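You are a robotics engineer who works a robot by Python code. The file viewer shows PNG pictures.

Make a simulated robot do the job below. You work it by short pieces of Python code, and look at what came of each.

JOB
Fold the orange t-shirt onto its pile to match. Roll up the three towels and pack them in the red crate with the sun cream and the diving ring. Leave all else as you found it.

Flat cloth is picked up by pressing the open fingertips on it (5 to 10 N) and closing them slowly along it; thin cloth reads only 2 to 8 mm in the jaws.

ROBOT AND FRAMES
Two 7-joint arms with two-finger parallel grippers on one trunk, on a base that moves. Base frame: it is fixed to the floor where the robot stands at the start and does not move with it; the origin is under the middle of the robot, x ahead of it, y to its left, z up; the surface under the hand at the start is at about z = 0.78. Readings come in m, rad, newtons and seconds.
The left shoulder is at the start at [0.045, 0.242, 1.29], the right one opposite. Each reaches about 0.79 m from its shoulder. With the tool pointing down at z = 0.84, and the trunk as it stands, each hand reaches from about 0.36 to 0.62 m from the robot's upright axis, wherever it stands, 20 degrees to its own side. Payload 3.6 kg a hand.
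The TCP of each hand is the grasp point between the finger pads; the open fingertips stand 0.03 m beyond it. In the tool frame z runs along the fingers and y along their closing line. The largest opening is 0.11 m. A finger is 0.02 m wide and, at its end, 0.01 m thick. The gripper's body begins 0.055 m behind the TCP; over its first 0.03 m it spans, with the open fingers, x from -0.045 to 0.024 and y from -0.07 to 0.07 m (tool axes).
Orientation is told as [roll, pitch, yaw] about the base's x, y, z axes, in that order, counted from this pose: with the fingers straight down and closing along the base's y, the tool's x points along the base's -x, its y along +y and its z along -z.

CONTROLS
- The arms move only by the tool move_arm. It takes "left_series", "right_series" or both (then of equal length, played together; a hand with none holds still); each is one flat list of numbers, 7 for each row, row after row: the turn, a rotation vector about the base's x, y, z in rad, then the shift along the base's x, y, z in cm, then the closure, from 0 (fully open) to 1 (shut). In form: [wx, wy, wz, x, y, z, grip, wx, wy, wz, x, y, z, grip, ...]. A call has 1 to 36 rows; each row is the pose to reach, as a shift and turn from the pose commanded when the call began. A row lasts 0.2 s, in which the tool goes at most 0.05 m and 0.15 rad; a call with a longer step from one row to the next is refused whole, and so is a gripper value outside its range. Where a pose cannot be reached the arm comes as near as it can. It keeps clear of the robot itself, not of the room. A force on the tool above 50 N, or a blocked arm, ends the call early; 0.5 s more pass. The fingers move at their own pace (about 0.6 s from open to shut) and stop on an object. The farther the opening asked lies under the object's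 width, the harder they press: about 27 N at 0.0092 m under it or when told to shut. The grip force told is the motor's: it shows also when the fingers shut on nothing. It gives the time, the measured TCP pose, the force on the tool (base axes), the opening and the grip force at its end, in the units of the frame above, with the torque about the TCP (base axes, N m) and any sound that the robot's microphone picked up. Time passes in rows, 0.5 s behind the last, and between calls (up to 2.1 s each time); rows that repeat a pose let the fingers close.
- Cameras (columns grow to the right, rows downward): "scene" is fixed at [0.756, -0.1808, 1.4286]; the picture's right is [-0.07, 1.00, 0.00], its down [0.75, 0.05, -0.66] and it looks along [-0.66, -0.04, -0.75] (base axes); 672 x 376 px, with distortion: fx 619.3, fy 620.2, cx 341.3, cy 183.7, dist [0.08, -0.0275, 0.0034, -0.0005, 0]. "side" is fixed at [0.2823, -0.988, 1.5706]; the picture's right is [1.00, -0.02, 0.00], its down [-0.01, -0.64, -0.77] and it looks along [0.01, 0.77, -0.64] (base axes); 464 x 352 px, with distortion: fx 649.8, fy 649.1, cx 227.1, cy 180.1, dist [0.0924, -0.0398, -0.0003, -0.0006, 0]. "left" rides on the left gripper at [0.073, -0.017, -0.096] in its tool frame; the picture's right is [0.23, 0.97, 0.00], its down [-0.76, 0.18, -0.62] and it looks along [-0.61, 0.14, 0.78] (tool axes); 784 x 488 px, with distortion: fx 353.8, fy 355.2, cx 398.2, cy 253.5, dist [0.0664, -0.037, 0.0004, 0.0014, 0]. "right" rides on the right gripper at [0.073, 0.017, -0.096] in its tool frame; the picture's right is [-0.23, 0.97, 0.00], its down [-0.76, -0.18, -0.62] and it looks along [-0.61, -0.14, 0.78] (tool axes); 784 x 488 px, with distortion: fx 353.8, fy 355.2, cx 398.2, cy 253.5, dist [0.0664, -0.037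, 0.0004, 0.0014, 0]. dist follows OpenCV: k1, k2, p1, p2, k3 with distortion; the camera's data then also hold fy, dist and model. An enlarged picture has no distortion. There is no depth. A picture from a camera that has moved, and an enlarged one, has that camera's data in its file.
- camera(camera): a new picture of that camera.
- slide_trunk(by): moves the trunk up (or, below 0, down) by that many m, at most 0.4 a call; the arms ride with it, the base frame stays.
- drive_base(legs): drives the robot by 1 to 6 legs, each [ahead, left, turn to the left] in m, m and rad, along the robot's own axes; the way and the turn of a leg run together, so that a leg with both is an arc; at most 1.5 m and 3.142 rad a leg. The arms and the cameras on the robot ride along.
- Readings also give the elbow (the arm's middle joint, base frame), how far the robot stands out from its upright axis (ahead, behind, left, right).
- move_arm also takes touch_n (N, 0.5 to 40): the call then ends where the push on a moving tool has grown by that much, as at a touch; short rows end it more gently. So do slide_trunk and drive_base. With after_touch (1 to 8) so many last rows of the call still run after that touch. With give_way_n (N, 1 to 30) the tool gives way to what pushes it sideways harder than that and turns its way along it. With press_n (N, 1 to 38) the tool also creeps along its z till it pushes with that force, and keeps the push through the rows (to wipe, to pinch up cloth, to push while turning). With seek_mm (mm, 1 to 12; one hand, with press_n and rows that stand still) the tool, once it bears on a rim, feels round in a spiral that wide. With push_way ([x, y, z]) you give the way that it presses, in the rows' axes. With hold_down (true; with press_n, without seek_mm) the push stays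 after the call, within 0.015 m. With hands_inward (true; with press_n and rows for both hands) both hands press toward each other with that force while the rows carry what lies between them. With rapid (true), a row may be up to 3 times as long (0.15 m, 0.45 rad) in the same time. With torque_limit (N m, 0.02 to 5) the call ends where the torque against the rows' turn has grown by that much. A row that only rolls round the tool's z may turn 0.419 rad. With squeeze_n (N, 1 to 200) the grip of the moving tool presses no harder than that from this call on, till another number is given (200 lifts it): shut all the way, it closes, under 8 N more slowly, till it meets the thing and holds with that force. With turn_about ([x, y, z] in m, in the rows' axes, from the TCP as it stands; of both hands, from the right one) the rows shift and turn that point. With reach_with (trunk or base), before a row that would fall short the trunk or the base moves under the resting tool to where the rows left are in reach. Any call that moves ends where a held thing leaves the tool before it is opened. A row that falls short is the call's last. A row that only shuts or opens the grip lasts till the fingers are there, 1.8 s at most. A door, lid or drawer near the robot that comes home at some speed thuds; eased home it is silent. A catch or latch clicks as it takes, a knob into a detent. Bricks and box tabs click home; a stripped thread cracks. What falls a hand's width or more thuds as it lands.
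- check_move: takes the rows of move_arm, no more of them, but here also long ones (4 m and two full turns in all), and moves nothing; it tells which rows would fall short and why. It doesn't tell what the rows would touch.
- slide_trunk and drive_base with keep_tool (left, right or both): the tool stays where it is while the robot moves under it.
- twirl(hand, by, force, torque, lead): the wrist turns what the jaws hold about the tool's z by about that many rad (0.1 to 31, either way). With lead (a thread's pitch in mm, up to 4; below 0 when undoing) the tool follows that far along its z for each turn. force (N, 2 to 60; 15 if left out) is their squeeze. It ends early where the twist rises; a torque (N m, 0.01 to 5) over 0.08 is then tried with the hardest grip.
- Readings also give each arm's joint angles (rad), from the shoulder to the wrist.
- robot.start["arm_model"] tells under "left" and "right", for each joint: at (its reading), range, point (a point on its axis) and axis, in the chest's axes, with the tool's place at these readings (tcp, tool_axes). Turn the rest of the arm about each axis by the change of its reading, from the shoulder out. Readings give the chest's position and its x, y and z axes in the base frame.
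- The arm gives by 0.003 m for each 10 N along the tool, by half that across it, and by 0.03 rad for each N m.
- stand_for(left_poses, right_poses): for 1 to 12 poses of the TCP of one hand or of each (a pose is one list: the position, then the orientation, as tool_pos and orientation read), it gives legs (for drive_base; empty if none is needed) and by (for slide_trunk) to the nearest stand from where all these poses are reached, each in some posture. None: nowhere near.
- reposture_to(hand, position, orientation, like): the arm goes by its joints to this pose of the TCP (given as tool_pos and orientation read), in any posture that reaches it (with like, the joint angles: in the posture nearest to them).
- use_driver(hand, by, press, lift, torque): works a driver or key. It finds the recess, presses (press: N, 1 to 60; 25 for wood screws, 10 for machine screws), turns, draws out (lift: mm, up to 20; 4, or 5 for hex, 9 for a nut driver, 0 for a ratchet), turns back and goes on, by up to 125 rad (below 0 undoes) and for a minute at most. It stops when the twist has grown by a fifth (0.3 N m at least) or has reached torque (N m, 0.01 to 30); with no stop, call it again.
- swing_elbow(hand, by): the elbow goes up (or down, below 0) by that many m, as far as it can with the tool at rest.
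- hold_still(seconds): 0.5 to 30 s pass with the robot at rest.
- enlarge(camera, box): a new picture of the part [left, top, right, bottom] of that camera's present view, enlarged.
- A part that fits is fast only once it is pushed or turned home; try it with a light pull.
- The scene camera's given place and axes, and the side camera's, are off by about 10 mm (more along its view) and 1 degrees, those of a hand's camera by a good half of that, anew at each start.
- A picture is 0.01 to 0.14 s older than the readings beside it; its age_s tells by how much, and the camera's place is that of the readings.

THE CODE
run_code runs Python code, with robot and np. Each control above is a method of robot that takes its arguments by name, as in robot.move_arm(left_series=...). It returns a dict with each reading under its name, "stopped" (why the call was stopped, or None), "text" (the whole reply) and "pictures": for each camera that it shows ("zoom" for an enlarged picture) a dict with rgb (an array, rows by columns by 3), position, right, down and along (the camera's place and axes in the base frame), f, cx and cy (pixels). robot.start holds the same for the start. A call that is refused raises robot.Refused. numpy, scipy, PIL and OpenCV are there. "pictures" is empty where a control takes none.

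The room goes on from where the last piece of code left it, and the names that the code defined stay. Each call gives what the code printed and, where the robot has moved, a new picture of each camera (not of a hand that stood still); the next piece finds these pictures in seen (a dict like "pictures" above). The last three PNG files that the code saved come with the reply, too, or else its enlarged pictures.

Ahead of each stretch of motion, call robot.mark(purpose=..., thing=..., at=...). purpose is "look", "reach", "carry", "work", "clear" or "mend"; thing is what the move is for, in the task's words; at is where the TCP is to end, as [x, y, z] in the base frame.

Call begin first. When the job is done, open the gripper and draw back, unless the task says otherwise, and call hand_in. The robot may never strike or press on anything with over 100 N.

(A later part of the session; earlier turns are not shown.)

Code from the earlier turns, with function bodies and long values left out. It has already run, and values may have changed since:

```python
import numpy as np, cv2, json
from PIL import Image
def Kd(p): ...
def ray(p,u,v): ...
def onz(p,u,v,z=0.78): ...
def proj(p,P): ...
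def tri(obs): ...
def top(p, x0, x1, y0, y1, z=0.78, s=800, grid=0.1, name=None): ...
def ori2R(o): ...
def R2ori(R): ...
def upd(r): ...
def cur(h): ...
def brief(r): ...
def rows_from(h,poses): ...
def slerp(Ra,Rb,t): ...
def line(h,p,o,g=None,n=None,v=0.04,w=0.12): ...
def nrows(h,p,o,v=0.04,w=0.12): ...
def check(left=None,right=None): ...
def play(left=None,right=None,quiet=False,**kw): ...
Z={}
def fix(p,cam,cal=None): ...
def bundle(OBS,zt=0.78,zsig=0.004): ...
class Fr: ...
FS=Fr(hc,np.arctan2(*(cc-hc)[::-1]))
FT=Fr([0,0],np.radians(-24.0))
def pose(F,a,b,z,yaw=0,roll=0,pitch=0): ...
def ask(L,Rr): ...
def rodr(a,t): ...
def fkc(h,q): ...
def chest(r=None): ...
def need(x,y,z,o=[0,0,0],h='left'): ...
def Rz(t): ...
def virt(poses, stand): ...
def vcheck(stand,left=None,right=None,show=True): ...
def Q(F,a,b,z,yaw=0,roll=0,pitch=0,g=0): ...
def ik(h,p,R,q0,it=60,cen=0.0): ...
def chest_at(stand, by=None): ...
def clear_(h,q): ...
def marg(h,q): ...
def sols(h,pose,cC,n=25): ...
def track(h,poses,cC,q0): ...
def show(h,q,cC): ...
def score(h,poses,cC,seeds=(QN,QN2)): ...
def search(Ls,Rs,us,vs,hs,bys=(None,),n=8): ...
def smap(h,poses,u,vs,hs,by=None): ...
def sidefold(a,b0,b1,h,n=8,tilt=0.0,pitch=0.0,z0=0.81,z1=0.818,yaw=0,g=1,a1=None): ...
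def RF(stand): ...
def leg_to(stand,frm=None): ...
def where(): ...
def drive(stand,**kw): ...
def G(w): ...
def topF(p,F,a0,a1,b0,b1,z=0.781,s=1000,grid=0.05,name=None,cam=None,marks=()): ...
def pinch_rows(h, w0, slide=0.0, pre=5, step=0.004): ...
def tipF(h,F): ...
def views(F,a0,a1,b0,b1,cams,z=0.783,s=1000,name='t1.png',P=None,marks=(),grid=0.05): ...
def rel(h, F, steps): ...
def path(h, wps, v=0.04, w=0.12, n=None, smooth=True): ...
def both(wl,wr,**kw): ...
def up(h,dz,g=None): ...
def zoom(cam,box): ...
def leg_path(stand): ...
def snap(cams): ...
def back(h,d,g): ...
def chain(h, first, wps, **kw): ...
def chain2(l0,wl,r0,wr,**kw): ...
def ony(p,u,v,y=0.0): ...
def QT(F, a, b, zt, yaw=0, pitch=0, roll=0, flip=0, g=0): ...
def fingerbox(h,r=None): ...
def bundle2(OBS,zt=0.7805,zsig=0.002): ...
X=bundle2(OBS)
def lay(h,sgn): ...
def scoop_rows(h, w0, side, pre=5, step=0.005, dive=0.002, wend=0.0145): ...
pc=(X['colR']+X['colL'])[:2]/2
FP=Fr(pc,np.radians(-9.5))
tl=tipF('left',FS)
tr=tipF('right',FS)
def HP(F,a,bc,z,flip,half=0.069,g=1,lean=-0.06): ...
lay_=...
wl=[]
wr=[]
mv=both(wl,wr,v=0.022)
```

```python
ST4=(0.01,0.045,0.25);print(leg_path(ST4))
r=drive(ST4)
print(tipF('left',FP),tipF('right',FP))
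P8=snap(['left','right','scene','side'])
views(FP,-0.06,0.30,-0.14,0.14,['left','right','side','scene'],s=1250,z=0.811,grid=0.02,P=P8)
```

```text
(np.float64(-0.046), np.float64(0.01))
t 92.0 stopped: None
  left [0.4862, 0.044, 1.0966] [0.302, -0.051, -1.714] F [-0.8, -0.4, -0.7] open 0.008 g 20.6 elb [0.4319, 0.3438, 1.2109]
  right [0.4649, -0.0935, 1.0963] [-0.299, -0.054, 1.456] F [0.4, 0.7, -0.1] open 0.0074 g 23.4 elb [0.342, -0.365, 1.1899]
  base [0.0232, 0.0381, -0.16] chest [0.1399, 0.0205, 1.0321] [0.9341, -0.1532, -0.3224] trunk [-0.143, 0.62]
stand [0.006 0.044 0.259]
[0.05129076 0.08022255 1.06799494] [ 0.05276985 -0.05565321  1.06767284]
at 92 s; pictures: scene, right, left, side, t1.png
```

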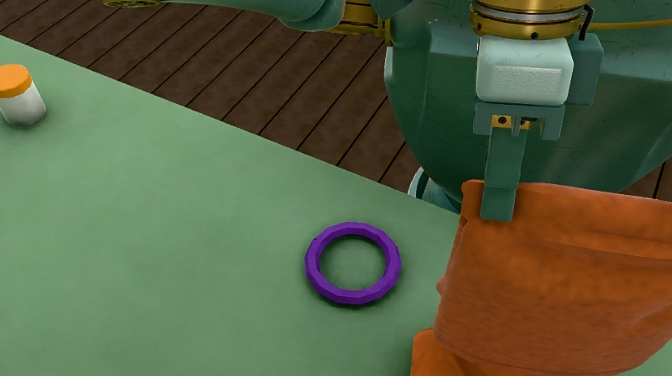

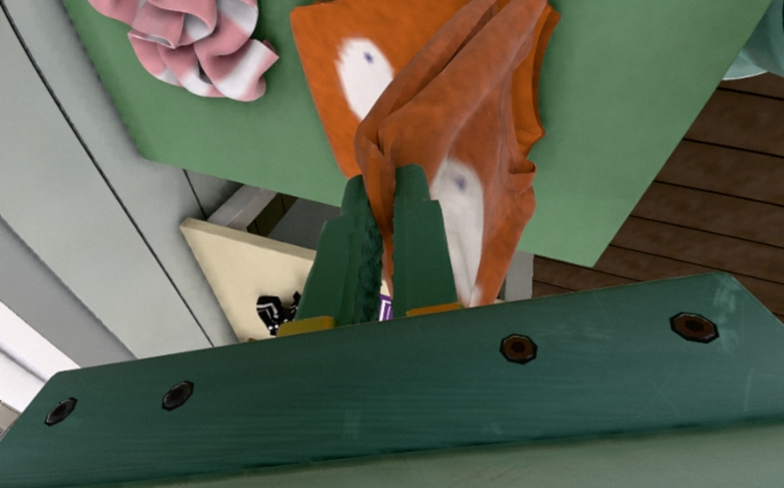

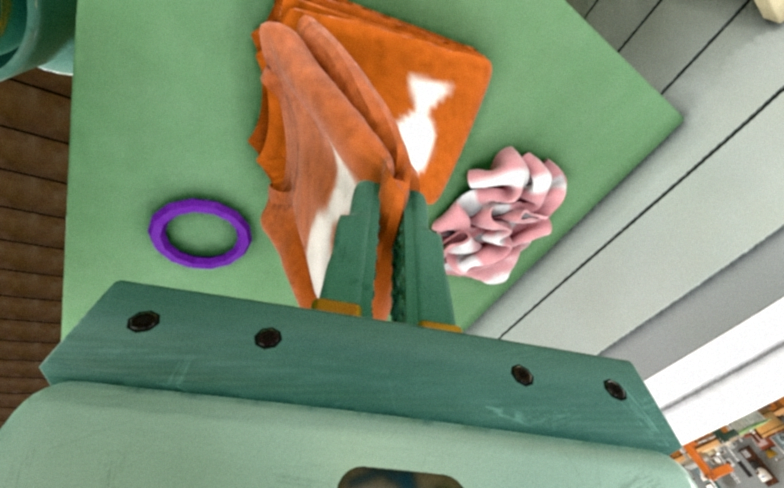

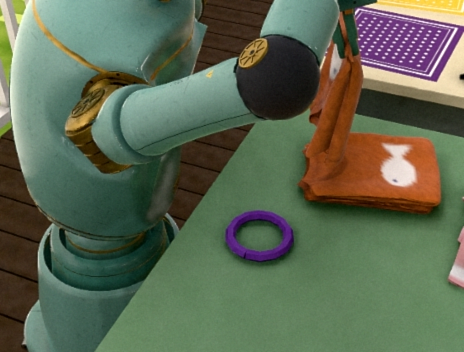

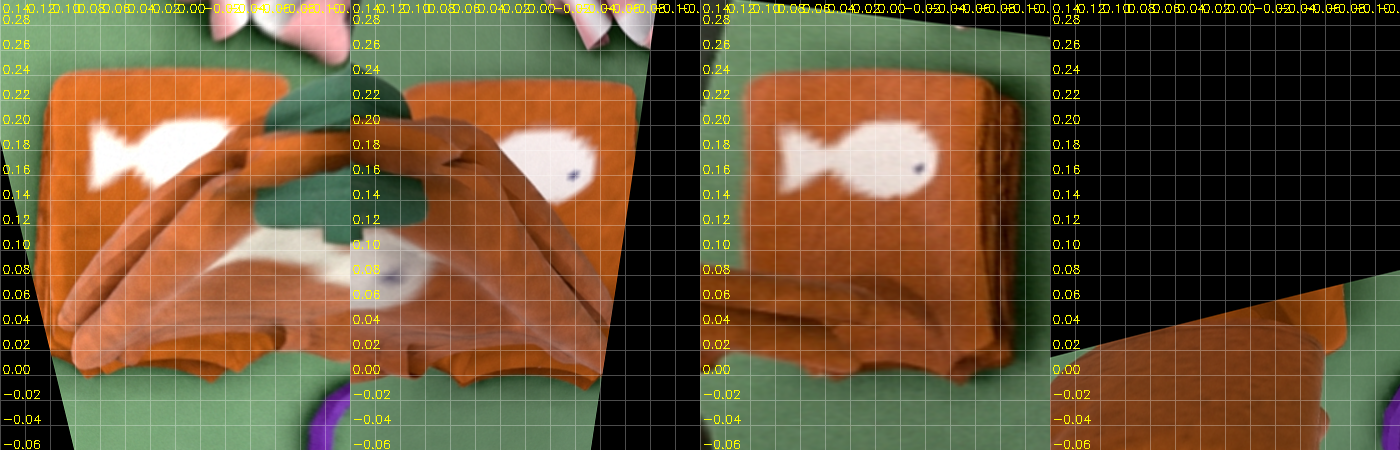

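```python
zs=zoom('side',[280,60,400,215]);zl=zoom('left',[200,0,400,240]);zr=zoom('right',[440,0,640,240])
```

```text
at 93 s; pictures: 232_zoom.png, 233_zoom.png, 234_zoom.png
```

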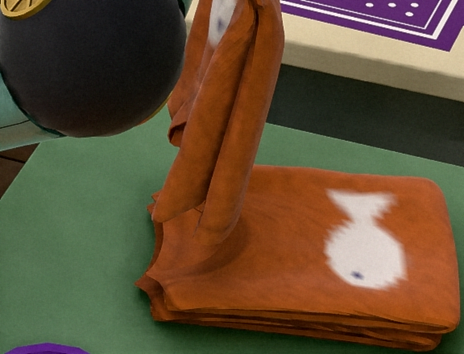

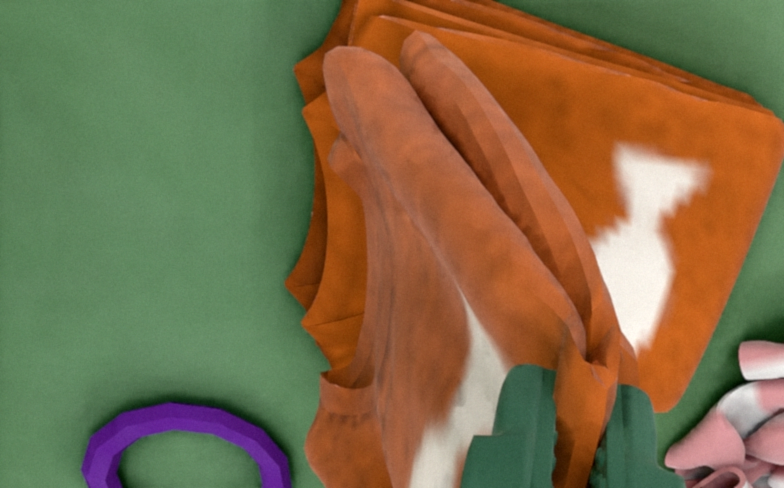

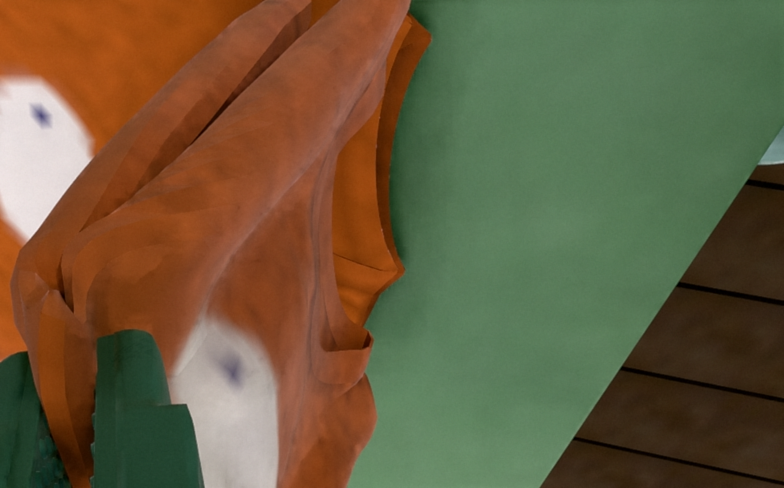

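```python
for nm,o in [('colL',[(fix(zl,'left'),333,160),(fix(zr,'right'),370,334),(fix(zs,'side'),173,146)]),('colL2',[(fix(zl,'left'),333,160),(fix(zr,'right'),370,334)]),('colR',[(fix(zl,'left'),322,372),(fix(zs,'side'),160,221)]),('hemR',[(fix(zs,'side'),205,238),(fix(zr,'right'),300,0)])]:
    Xp,e=tri(o);print(nm,FP.l(Xp).round(3),Xp[2].round(4),e)
```

```text
colL [0.01  0.054] 0.8609 [0.0026, 0.0061, 0.0037]
colL2 [0.008 0.054] 0.8638 [0.0042, 0.0042]
colR [ 0.01  -0.048] 0.8592 [0.0019, 0.0019]
hemR [ 0.038 -0.077] 0.8678 [0.0051, 0.0051]
at 93 s; pictures: none, as the robot has not moved
```

```python
prof=[(.044,1.05,-.3),(.038,1.03,-.3),(.04,1.013,-.28),(.05,.998,-.24),(.063,.982,-.2),(.079,.966,-.15),(.096,.949,-.09),(.113,.931,-.03),(.13,.913,.03),(.147,.895,.09),(.163,.878,.15),(.177,.863,.2),(.189,.85,.24),(.199,.84,.28),(.206,.833,.3)]
pp=[HP(FP,a,0.01,z,f,half=0.068) for a,z,f in prof]
mv=dict(left=[p[0] for p in pp],right=[p[1] for p in pp])
if 'every row' in check(**mv)['text']:
    robot.mark(purpose="carry",thing="the folded orange t-shirt, onto its pile",at=list(map(float,mv['left'][-1][0])))
    r=play(**mv)
    views(FP,-0.06,0.30,-0.14,0.14,['left','right','side','scene'],s=1250,z=0.82,grid=0.02,P=snap(['left','right','scene','side']))
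```

```text
every row is in reach
t 96.4 stopped: None
  left [0.6555, 0.0139, 0.8615] [-0.302, -0.063, -1.721] F [-0.5, -1.2, 3.9] open 0.0082 g 20.3 elb [0.5079, 0.221, 1.0379]
  right [0.633, -0.1239, 0.8616] [0.298, -0.058, 1.388] F [-1.2, 1.4, 0.2] open 0.0074 g 24.6 elb [0.4271, -0.274, 1.0231]
  base [0.023, 0.0377, -0.16] chest [0.1398, 0.0207, 1.0324] [0.9342, -0.1536, -0.322] trunk [-0.143, 0.62]
  > left joints allow a turn about the tool's z of: [3.491, -3.142]
  > right joints allow a turn about the tool's z of: [3.142, -3.491]
at 96 s; pictures: scene, right, left, side, t1.png
```

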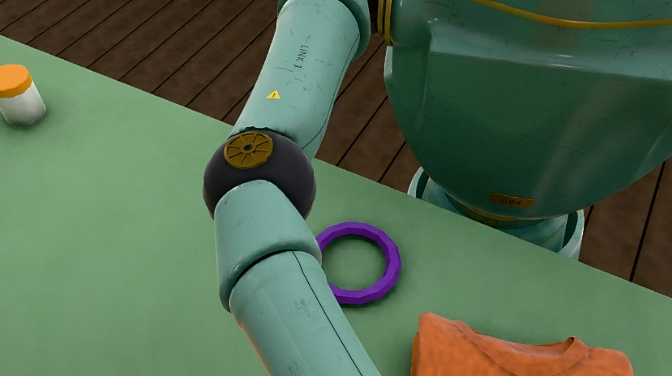

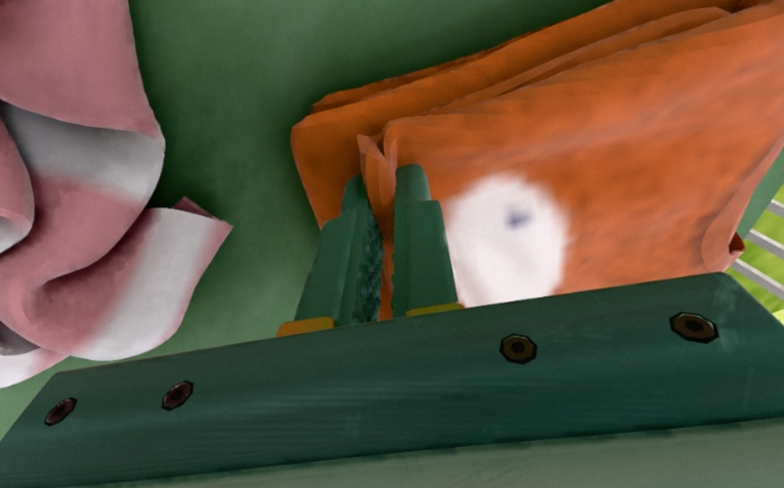

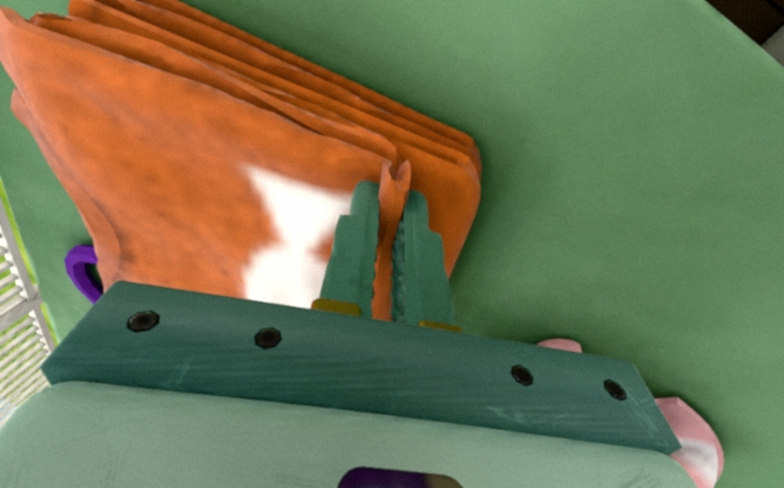

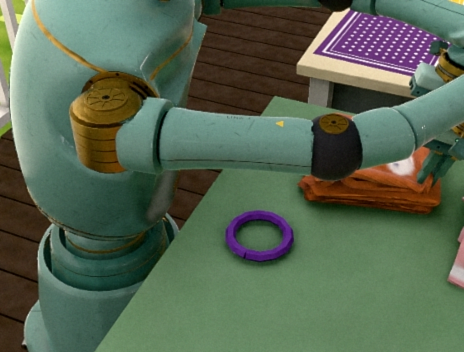

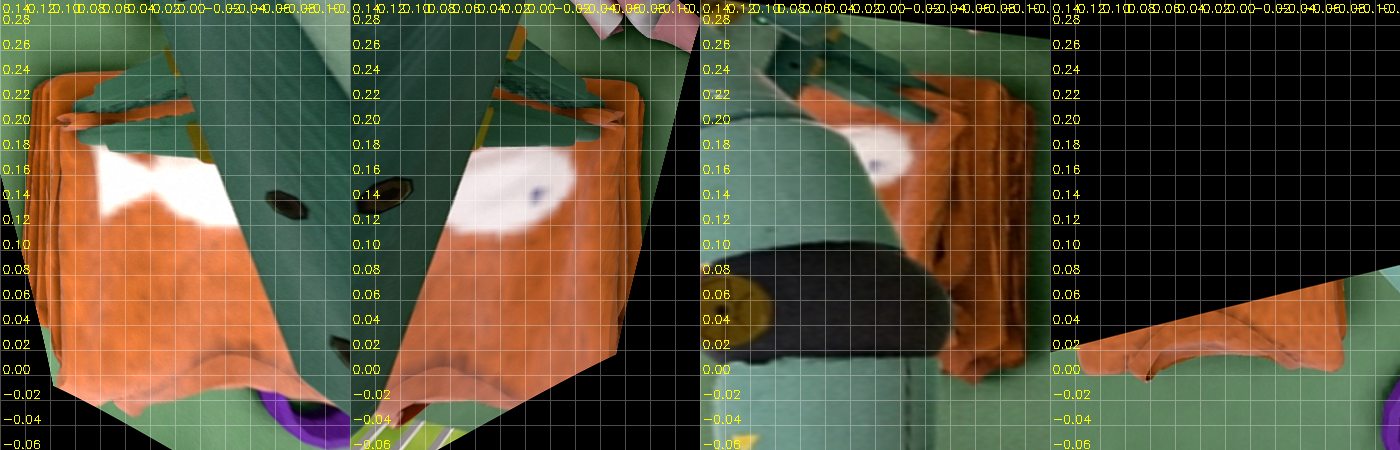

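```python
def letgo(h,sgn):
    t=tipF(h,FP);st_=[(.002,.002,.02),(.007,.006,.032),(.014,.014,.04),(.02,.03,.04),(.02,.055,.04)];fp=[.3,.3,.29,.26,.18]
    return [QT(FP,t[0]+da,t[1],t[2]+dz,-sgn*np.pi/2,-0.06,flip=f,g=G(w)) for (da,dz,w),f in zip(st_,fp)]
fl=letgo('left',1);fr=letgo('right',-1)
mv=chain2(fl,[QT(FP,.15,.16,.98,-1.3,-0.15,g=G(0.04))],fr,[QT(FP,.14,-.17,.98,0.3,-0.15,g=G(0.04))])
if 'every row' in check(**mv)['text']:
    robot.mark(purpose="clear",thing="the orange t-shirt on its pile",at=list(map(float,mv['left'][-1][0])))
    r=play(**mv)
    zs=zoom('side',[290,105,455,230]);zl=zoom('left',[100,0,560,320]);zc=zoom('scene',[400,280,650,376])
```

```text
every row is in reach
t 100.8 stopped: None
  left [0.6052, 0.1095, 1.0105] [0.002, -0.143, -1.466] F [0.0, -0.1, 0.4] open 0.0402 g 0.0 elb [0.4651, 0.3821, 1.125]
  right [0.5363, -0.2195, 1.0101] [0.007, -0.154, 0.136] F [0.3, -0.2, 0.0] open 0.0403 g 0.1 elb [0.3121, -0.4331, 1.1479]
  base [0.0231, 0.0377, -0.16] chest [0.1399, 0.0207, 1.0324] [0.9341, -0.1536, -0.3222] trunk [-0.143, 0.62]
  > left joints allow a turn about the tool's z of: [4.014, -3.142]
  > right joints allow a turn about the tool's z of: [2.094, -5.061]
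at 101 s; pictures: scene, right, left, side, 244_zoom.png, 245_zoom.png, 246_zoom.png
```

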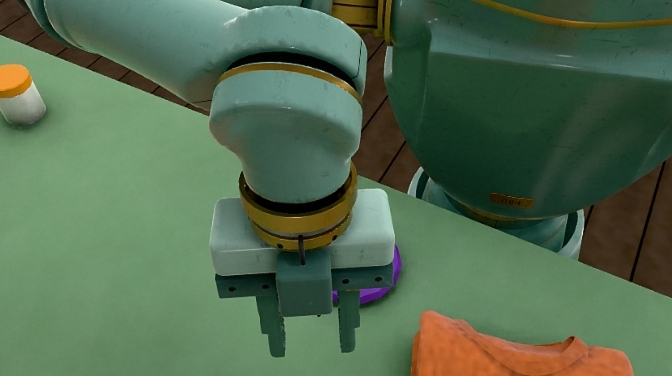

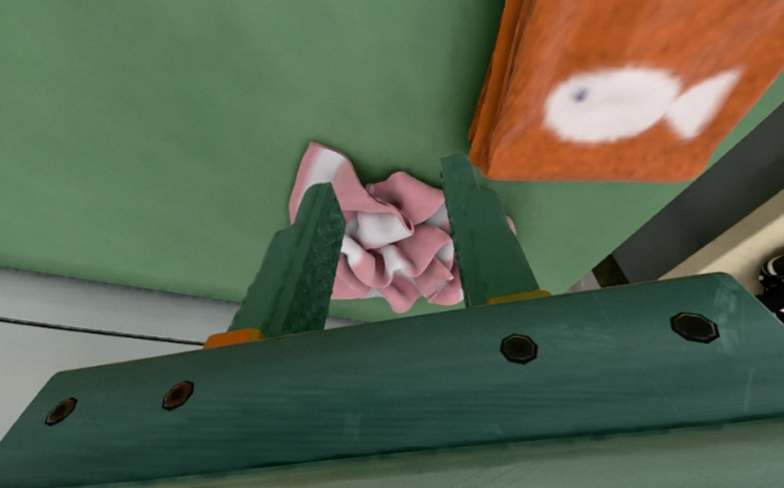

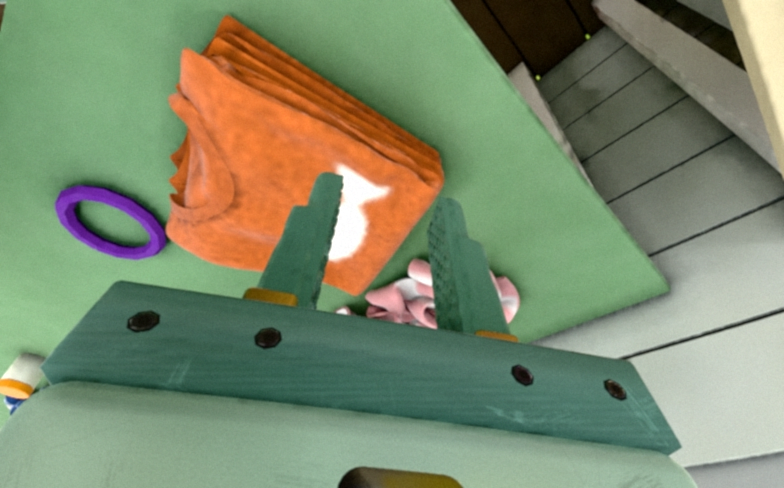

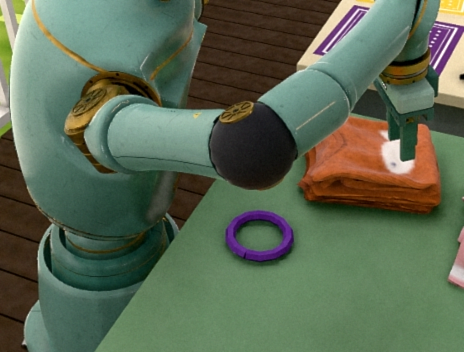

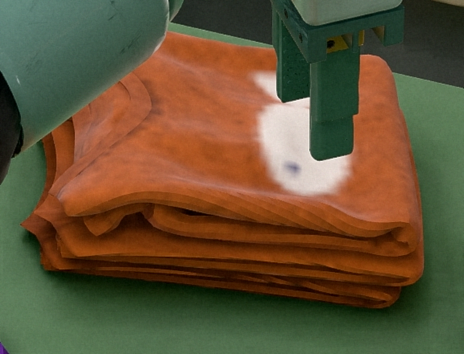

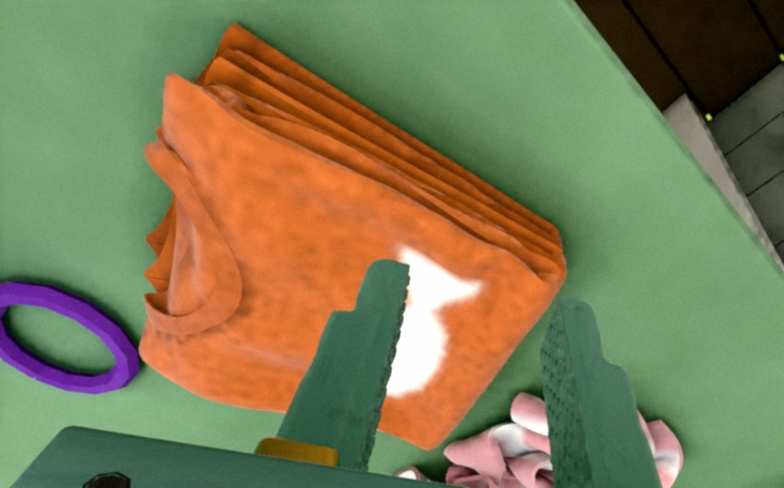

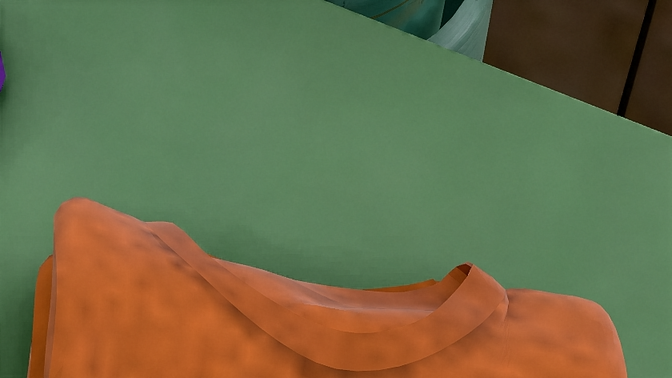

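```python
zs2=zoom('side',[295,160,375,215]);Image.fromarray(zs2['rgb']).resize((1160,880),Image.LANCZOS).save('t1.png')
zl2=zoom('left',[150,0,330,130]);Image.fromarray(zl2['rgb']).save('t2.png')
for nm,o in [('eye',[(fix(seen['right'],'right'),579,95),(fix(zs,'side'),292,168)]),('shR',[(fix(zc,'scene'),68,200),(fix(zs,'side'),66,212),(fix(zl,'left'),140,357)]),('shL',[(fix(zc,'scene'),605,305),(fix(zl,'left'),168,75)]),('colL',[(fix(zc,'scene'),470,264),(fix(zl,'left'),145,151)]),('neck',[(fix(zc,'scene'),358,371),(fix(zl,'left'),241,270),(fix(zs,'side'),152,102)])]:
    Xp,e=tri(o);print(nm,FP.l(Xp).round(3),Xp[2].round(4),e)
```

```text
eye [ 0.157 -0.029] 0.8411 [0.0028, 0.0028]
shR [ 0.018 -0.091] 0.8432 [0.0017, 0.0018, 0.0002]
shL [0.015 0.106] 0.8426 [0.0014, 0.0014]
colL [0.007 0.06 ] 0.8373 [0.0015, 0.0015]
neck [0.066 0.02 ] 0.8494 [0.0033, 0.0024, 0.0037]
at 101 s; pictures: t1.png, t2.png
```

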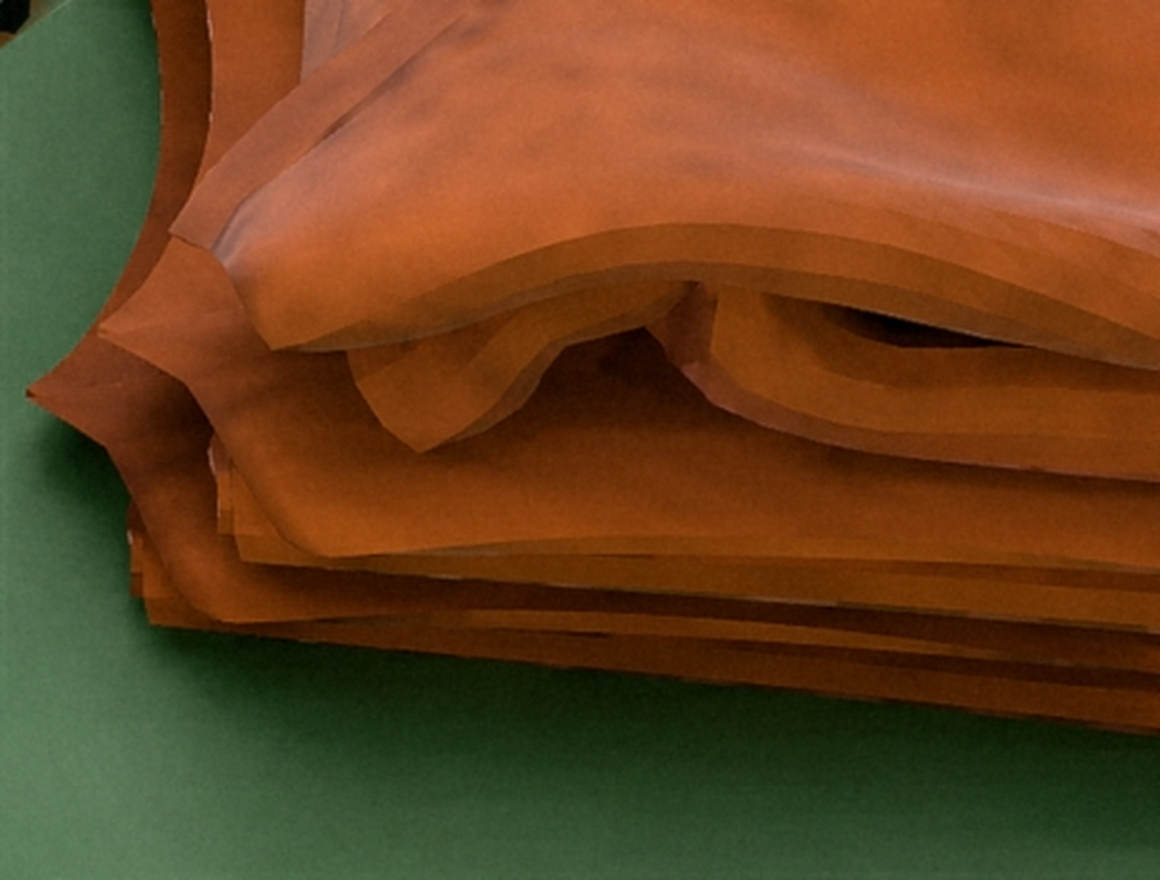

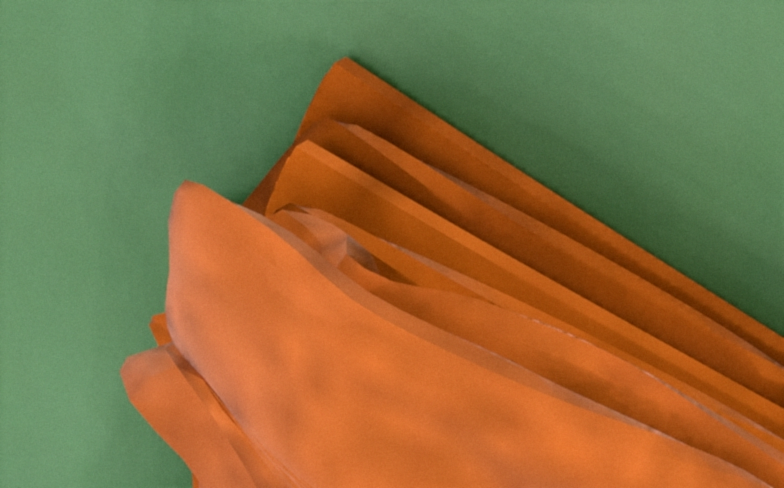

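```python
robot.mark(purpose="work",thing="the orange t-shirt on its pile: pat it flat",at=list(map(float,FP.w(.058,-.008,.862))))
pr=path('right',[QT(FP,.08,-.03,.91,g=0),QT(FP,.072,-.008,.862,g=0)],v=0.035)
if 'every row' in check(right=pr)['text']:
    r=play(right=pr)
    dn=[QT(FP,.072-.016*t,-.008,.862-.04*t,g=0) for t in np.arange(1,9)/8]
    r=play(right=dn,touch_n=6)
    print(tipF('right',FP))
    zs2=zoom('side',[295,140,400,215])
```

```text
every row is in reach
t 102.8 stopped: None
  left [0.6052, 0.1092, 1.0105] [0.002, -0.143, -1.466] F [0.1, -0.5, 0.3] open 0.0402 g 0.1 elb [0.4651, 0.3821, 1.125]
  right [0.5003, -0.0493, 0.8918] [-0.007, 0.005, -0.167] F [-0.5, -0.1, 0.1] open 0.1101 g 0.1 elb [0.396, -0.3109, 1.1389]
  base [0.0231, 0.0377, -0.16] chest [0.1399, 0.0205, 1.0324] [0.9341, -0.1536, -0.3222] trunk [-0.143, 0.62]
  > right joints allow a turn about the tool's z of: [1.571, -5.76]
t 105.1 stopped: stopped in row 8 (right hand): the force on the tool changed by as much as was asked; the commanded pose now lies on the row's line, as far along as the tool got
  left [0.6052, 0.1095, 1.0103] [0.002, -0.143, -1.466] F [-0.2, -0.6, 0.3] open 0.0402 g 0.2 elb [0.4651, 0.3821, 1.125]
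  right [0.4889, -0.0467, 0.8611] [0.005, -0.004, -0.168] F [0.4, 0.2, 3.9] open 0.1101 g 0.1 elb [0.4013, -0.3132, 1.123]
  base [0.0231, 0.0377, -0.16] chest [0.1399, 0.0207, 1.0324] [0.9342, -0.1536, -0.3221] trunk [-0.143, 0.62]
  > right joints allow a turn about the tool's z of: [1.745, -5.76]
  > stopped in row 8 (right hand): the force on the tool changed by as much as was asked; the commanded pose now lies on the row's line, as far along as the tool got
[ 0.06009025 -0.0073801   0.83110061]
at 105 s; pictures: scene, right, side, 253_zoom.png
```

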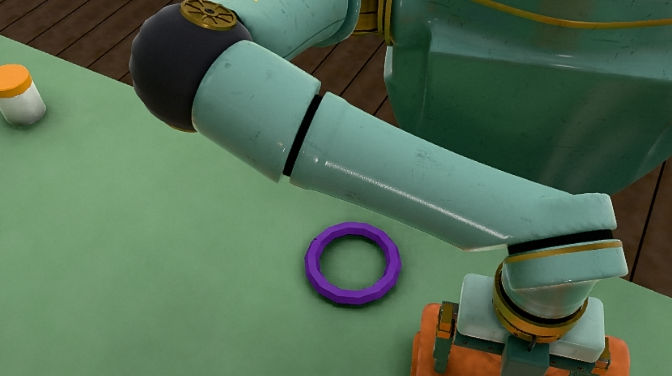

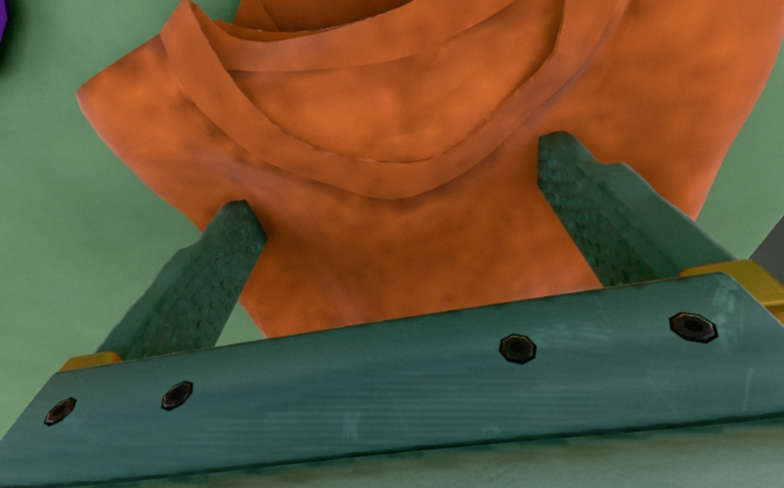

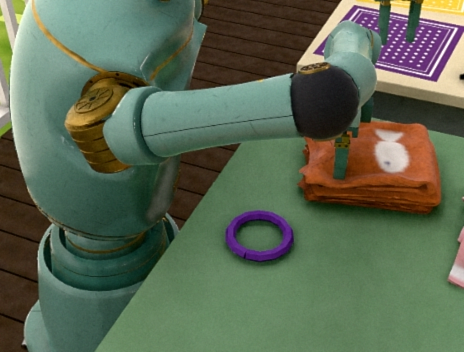

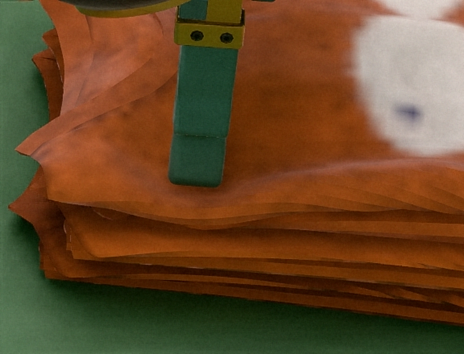

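```python
FW=Fr([0,0],0.0)
robot.mark(purpose="reach",thing="the pink towel",at=[0.62,-0.27,1.0])
pr=path('right',[up('right',0.05),QT(FW,.52,-.12,.95,yaw=-0.05,g=G(0.08)),QT(FW,.62,-.27,.985,yaw=0.0,pitch=-0.12,g=G(0.08))])
if 'every row' in check(right=pr)['text']:
    r=play(right=pr)
    zs=zoom('side',[290,105,455,230]);zr=zoom('right',[200,60,600,330]);zl=zoom('left',[100,0,560,320])
```

```text
every row is in reach
t 107.3 stopped: None
  left [0.6054, 0.1093, 1.0102] [0.002, -0.143, -1.466] F [0.2, -0.7, 0.7] open 0.0402 g 0.1 elb [0.4651, 0.3821, 1.125]
  right [0.6163, -0.2706, 1.0132] [-0.002, -0.113, 0.0] F [0.0, 0.6, 0.1] open 0.079 g 0.0 elb [0.344, -0.4038, 1.1419]
  base [0.0231, 0.0377, -0.16] chest [0.1401, 0.0206, 1.0323] [0.9341, -0.1536, -0.3224] trunk [-0.143, 0.62]
  > right joints allow a turn about the tool's z of: [2.094, -4.887]
at 107 s; pictures: scene, right, side, 257_zoom.png, 258_zoom.png, 259_zoom.png
```

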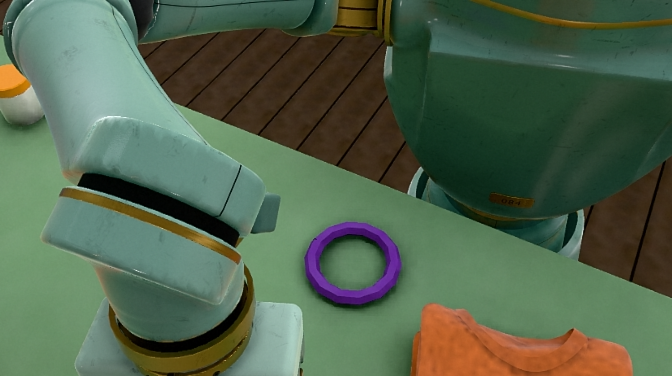

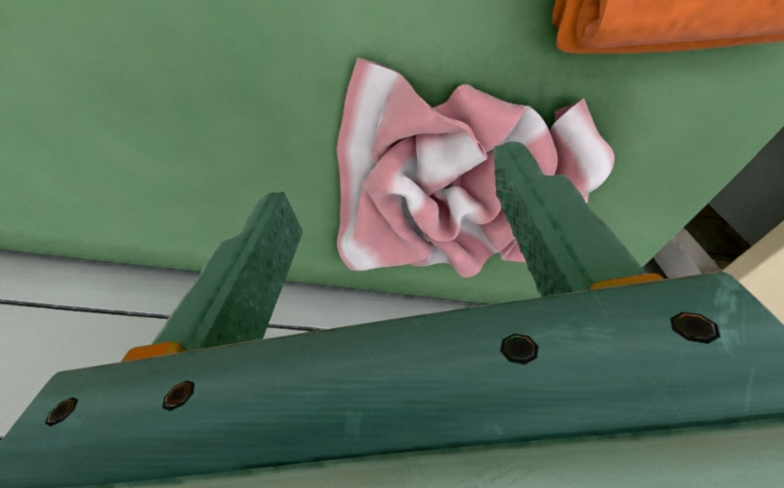

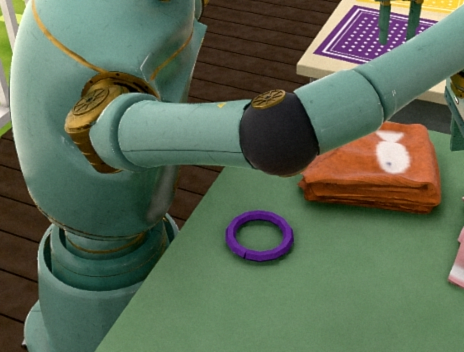

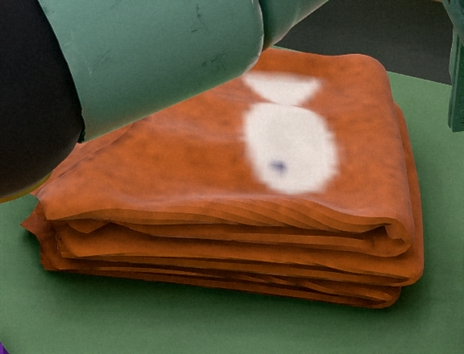

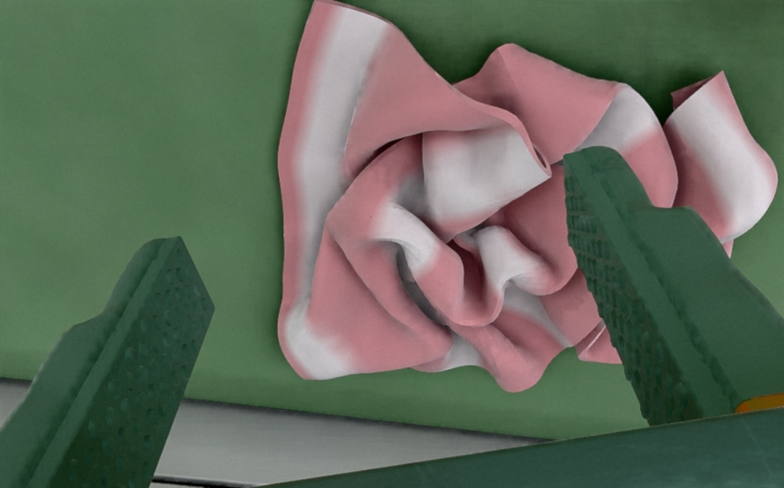

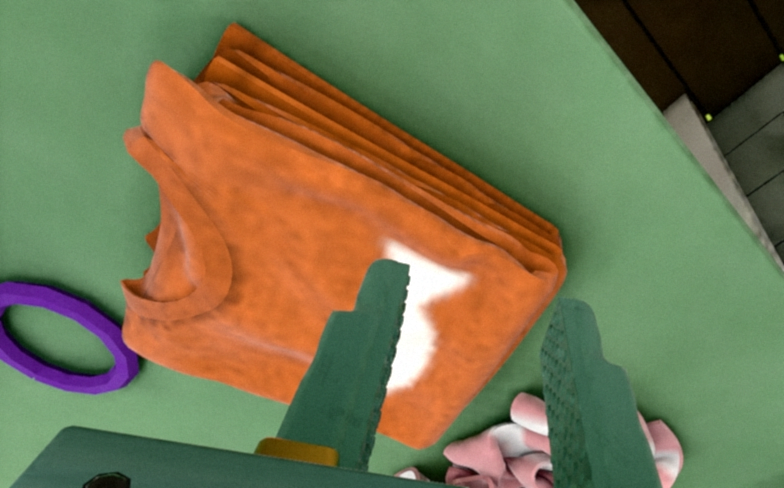

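```python
P9=dict(seen)
a=topF(zr,FT,0.62,1.02,-0.15,0.32,z=0.787,s=1450,cam='right');b=topF(Z['left_pile'],FT,0.62,1.02,-0.15,0.32,z=0.787,s=1450,cam='left')
Image.fromarray(np.hstack([a,b])).save('t1.png')
z2=zoom('right',[310,170,470,300]);Image.fromarray(z2['rgb']).save('t2.png')
z3=zoom('right',[320,40,480,170]);Image.fromarray(z3['rgb']).save('t3.png')
for nm,o in [('c1',[(fix(P9['right'],'right'),358,59),(fix(Z['left_pile'],'left'),135,26)]),('c2',[(fix(P9['right'],'right'),339,242),(fix(Z['left_pile'],'left'),64,228)]),('c3',[(fix(P9['right'],'right'),584,99),(fix(Z['left_pile'],'left'),394,222)])]:
    Xp,e=tri(o);print(nm,FT.l(Xp).round(3),Xp[2].round(4),e)
```

```text
c1 [ 0.691 -0.015] 0.7918 [0.0018, 0.0018]
c2 [ 0.881 -0.013] 0.8096 [0.0081, 0.0081]
c3 [0.688 0.175] 0.7955 [0.0033, 0.0033]
at 107 s; pictures: t1.png, t2.png, t3.png
```

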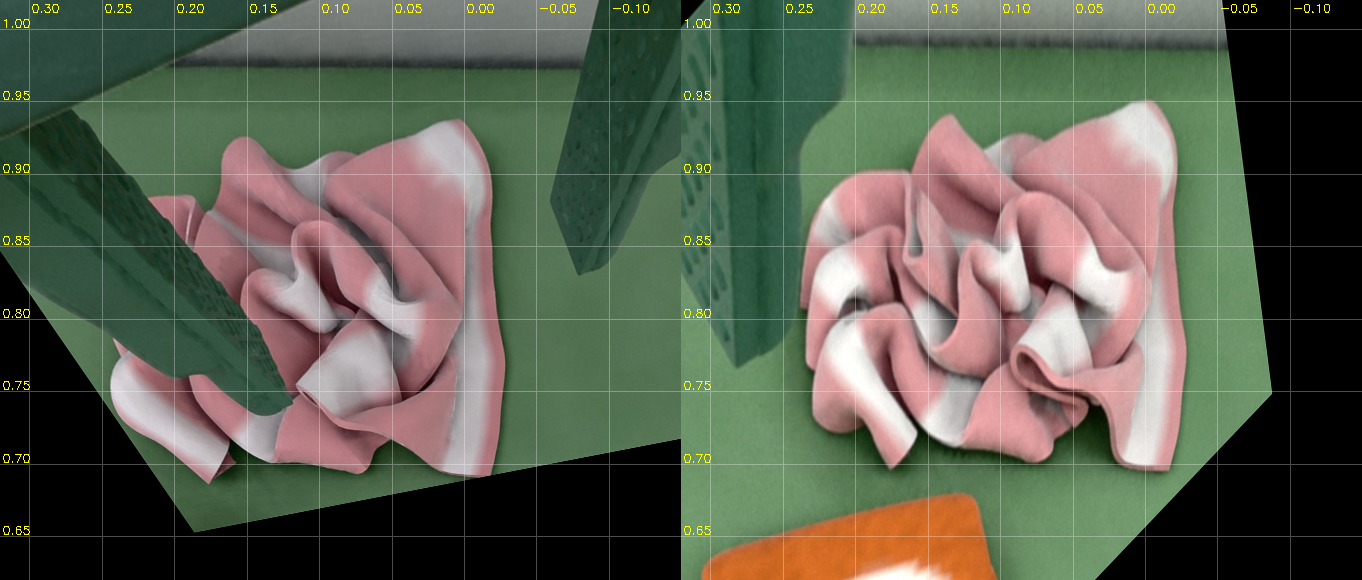

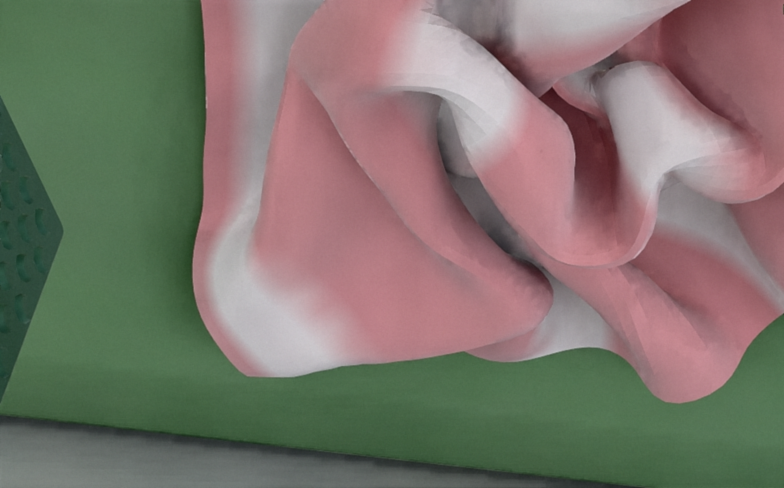

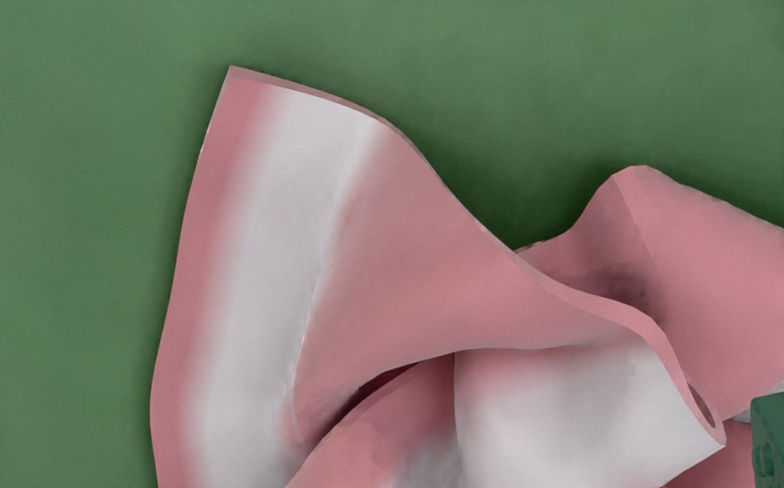

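```python
ST5=(0.03,-0.33,0.0);print(leg_path(ST5))
robot.mark(purpose="reach",thing="the pink towel's corner",at=list(map(float,FT.w(.712,-.016,.815))))
r=drive(ST5)
if not r['stopped']:
    mv=both([QT(FT,.705,-.02,.87,roll=0.12,g=G(0.038))],[QT(FT,.52,-.6,1.0,yaw=1.2,pitch=-0.7,g=G(0.07))])
    if 'every row' in check(**mv)['text']: r=play(**mv)
    views(FT,0.64,0.84,-0.1,0.12,['left'],s=3000,z=0.787,grid=0.02,P=snap(['left']))
```

```text
(np.float64(0.008), np.float64(0.033))
t 110.1 stopped: None
  left [0.4674, -0.4131, 1.0104] [0.002, -0.143, -1.73] F [0.0, -0.3, 0.3] open 0.0402 g 0.0 elb [0.4029, -0.1129, 1.125]
  right [0.3783, -0.7822, 1.0135] [-0.005, -0.117, -0.267] F [0.0, -0.4, 0.2] open 0.079 g 0.0 elb [0.0801, -0.84, 1.1429]
  base [-0.1105, -0.3295, -0.427] chest [-0.0054, -0.3772, 1.0324] [0.8615, -0.3922, -0.3224] trunk [-0.143, 0.62]
stand [ 0.033 -0.346 -0.008]
every row is in reach
t 113.6 stopped: None
  left [0.634, -0.3077, 0.8994] [0.12, 0.002, -0.419] F [-0.2, -0.2, -0.3] open 0.0371 g 0.0 elb [0.4151, -0.128, 1.091]
  right [0.2174, -0.774, 1.0226] [0.004, -0.7, 0.779] F [0.7, -0.2, -0.2] open 0.0701 g 0.0 elb [-0.1279, -0.9141, 1.0469]
  base [-0.1103, -0.3292, -0.427] chest [-0.005, -0.3766, 1.0322] [0.8616, -0.392, -0.3224] trunk [-0.143, 0.62]
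  > left joints allow a turn about the tool's z of: [4.538, -2.094]
  > right joints allow a turn about the tool's z of: [2.967, -3.142]
at 114 s; pictures: scene, right, left, side, t1.png
```

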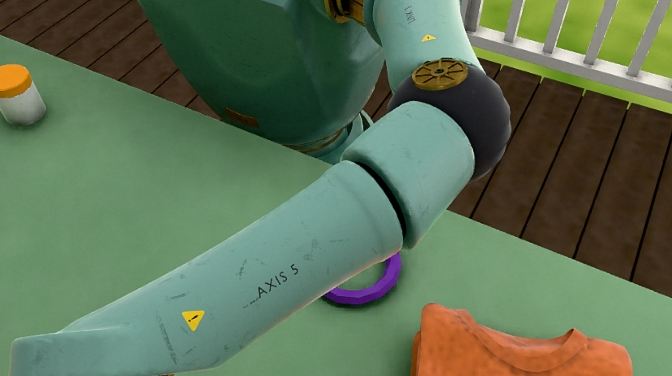

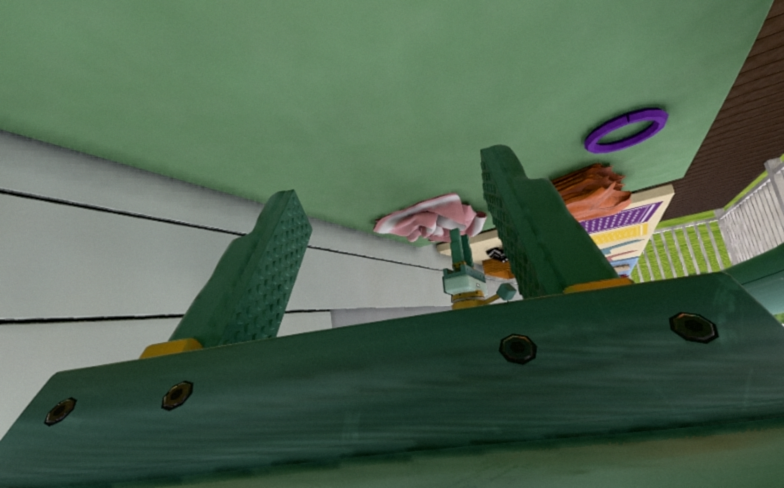

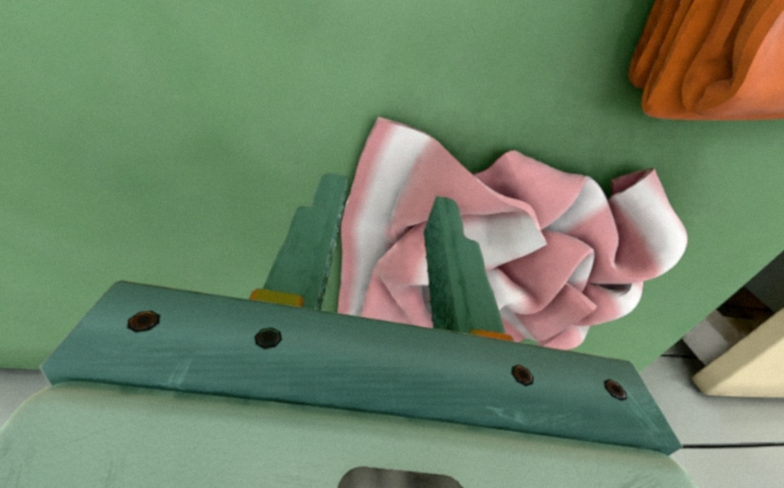

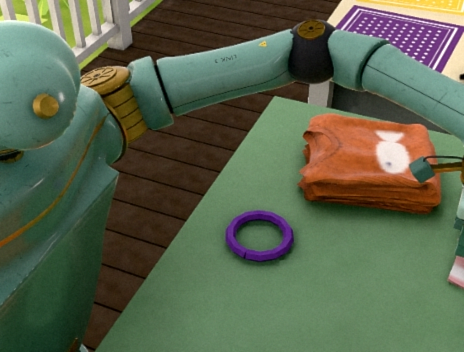

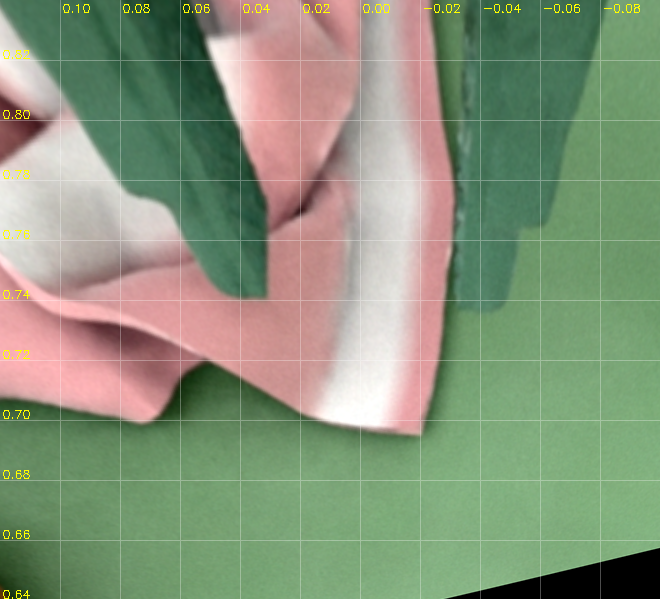

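```python
W0=0.038
gl=QT(FT,.714,-.02,.789,roll=0.12,g=G(W0))
r=play(left=path('left',[gl],v=0.028),quiet=True)
robot.mark(purpose="work",thing="the pink towel: pinch its corner",at=list(map(float,FT.w(.714,-.004,.813))))
r=play(left=scoop_rows('left',W0,1,pre=4,dive=0.001),press_n=6)
a=zoom('left',[270,80,520,250])
```

```text
t 118.1 stopped: None
  left [0.6487, -0.2993, 0.8135] [0.124, -0.005, -0.415] F [-0.5, 0.5, 7.3] open 0.0027 g 27.0 elb [0.4229, -0.1321, 1.042]
  right [0.2165, -0.7737, 1.0231] [0.002, -0.7, 0.779] F [0.8, -0.4, 0.0] open 0.0701 g 0.0 elb [-0.128, -0.9138, 1.047]
  base [-0.1103, -0.3291, -0.427] chest [-0.0059, -0.3764, 1.0326] [0.8619, -0.3919, -0.3216] trunk [-0.143, 0.62]
  > left joints allow a turn about the tool's z of: [4.014, -2.269]
at 118 s; pictures: scene, left, side, 270_zoom.png
```

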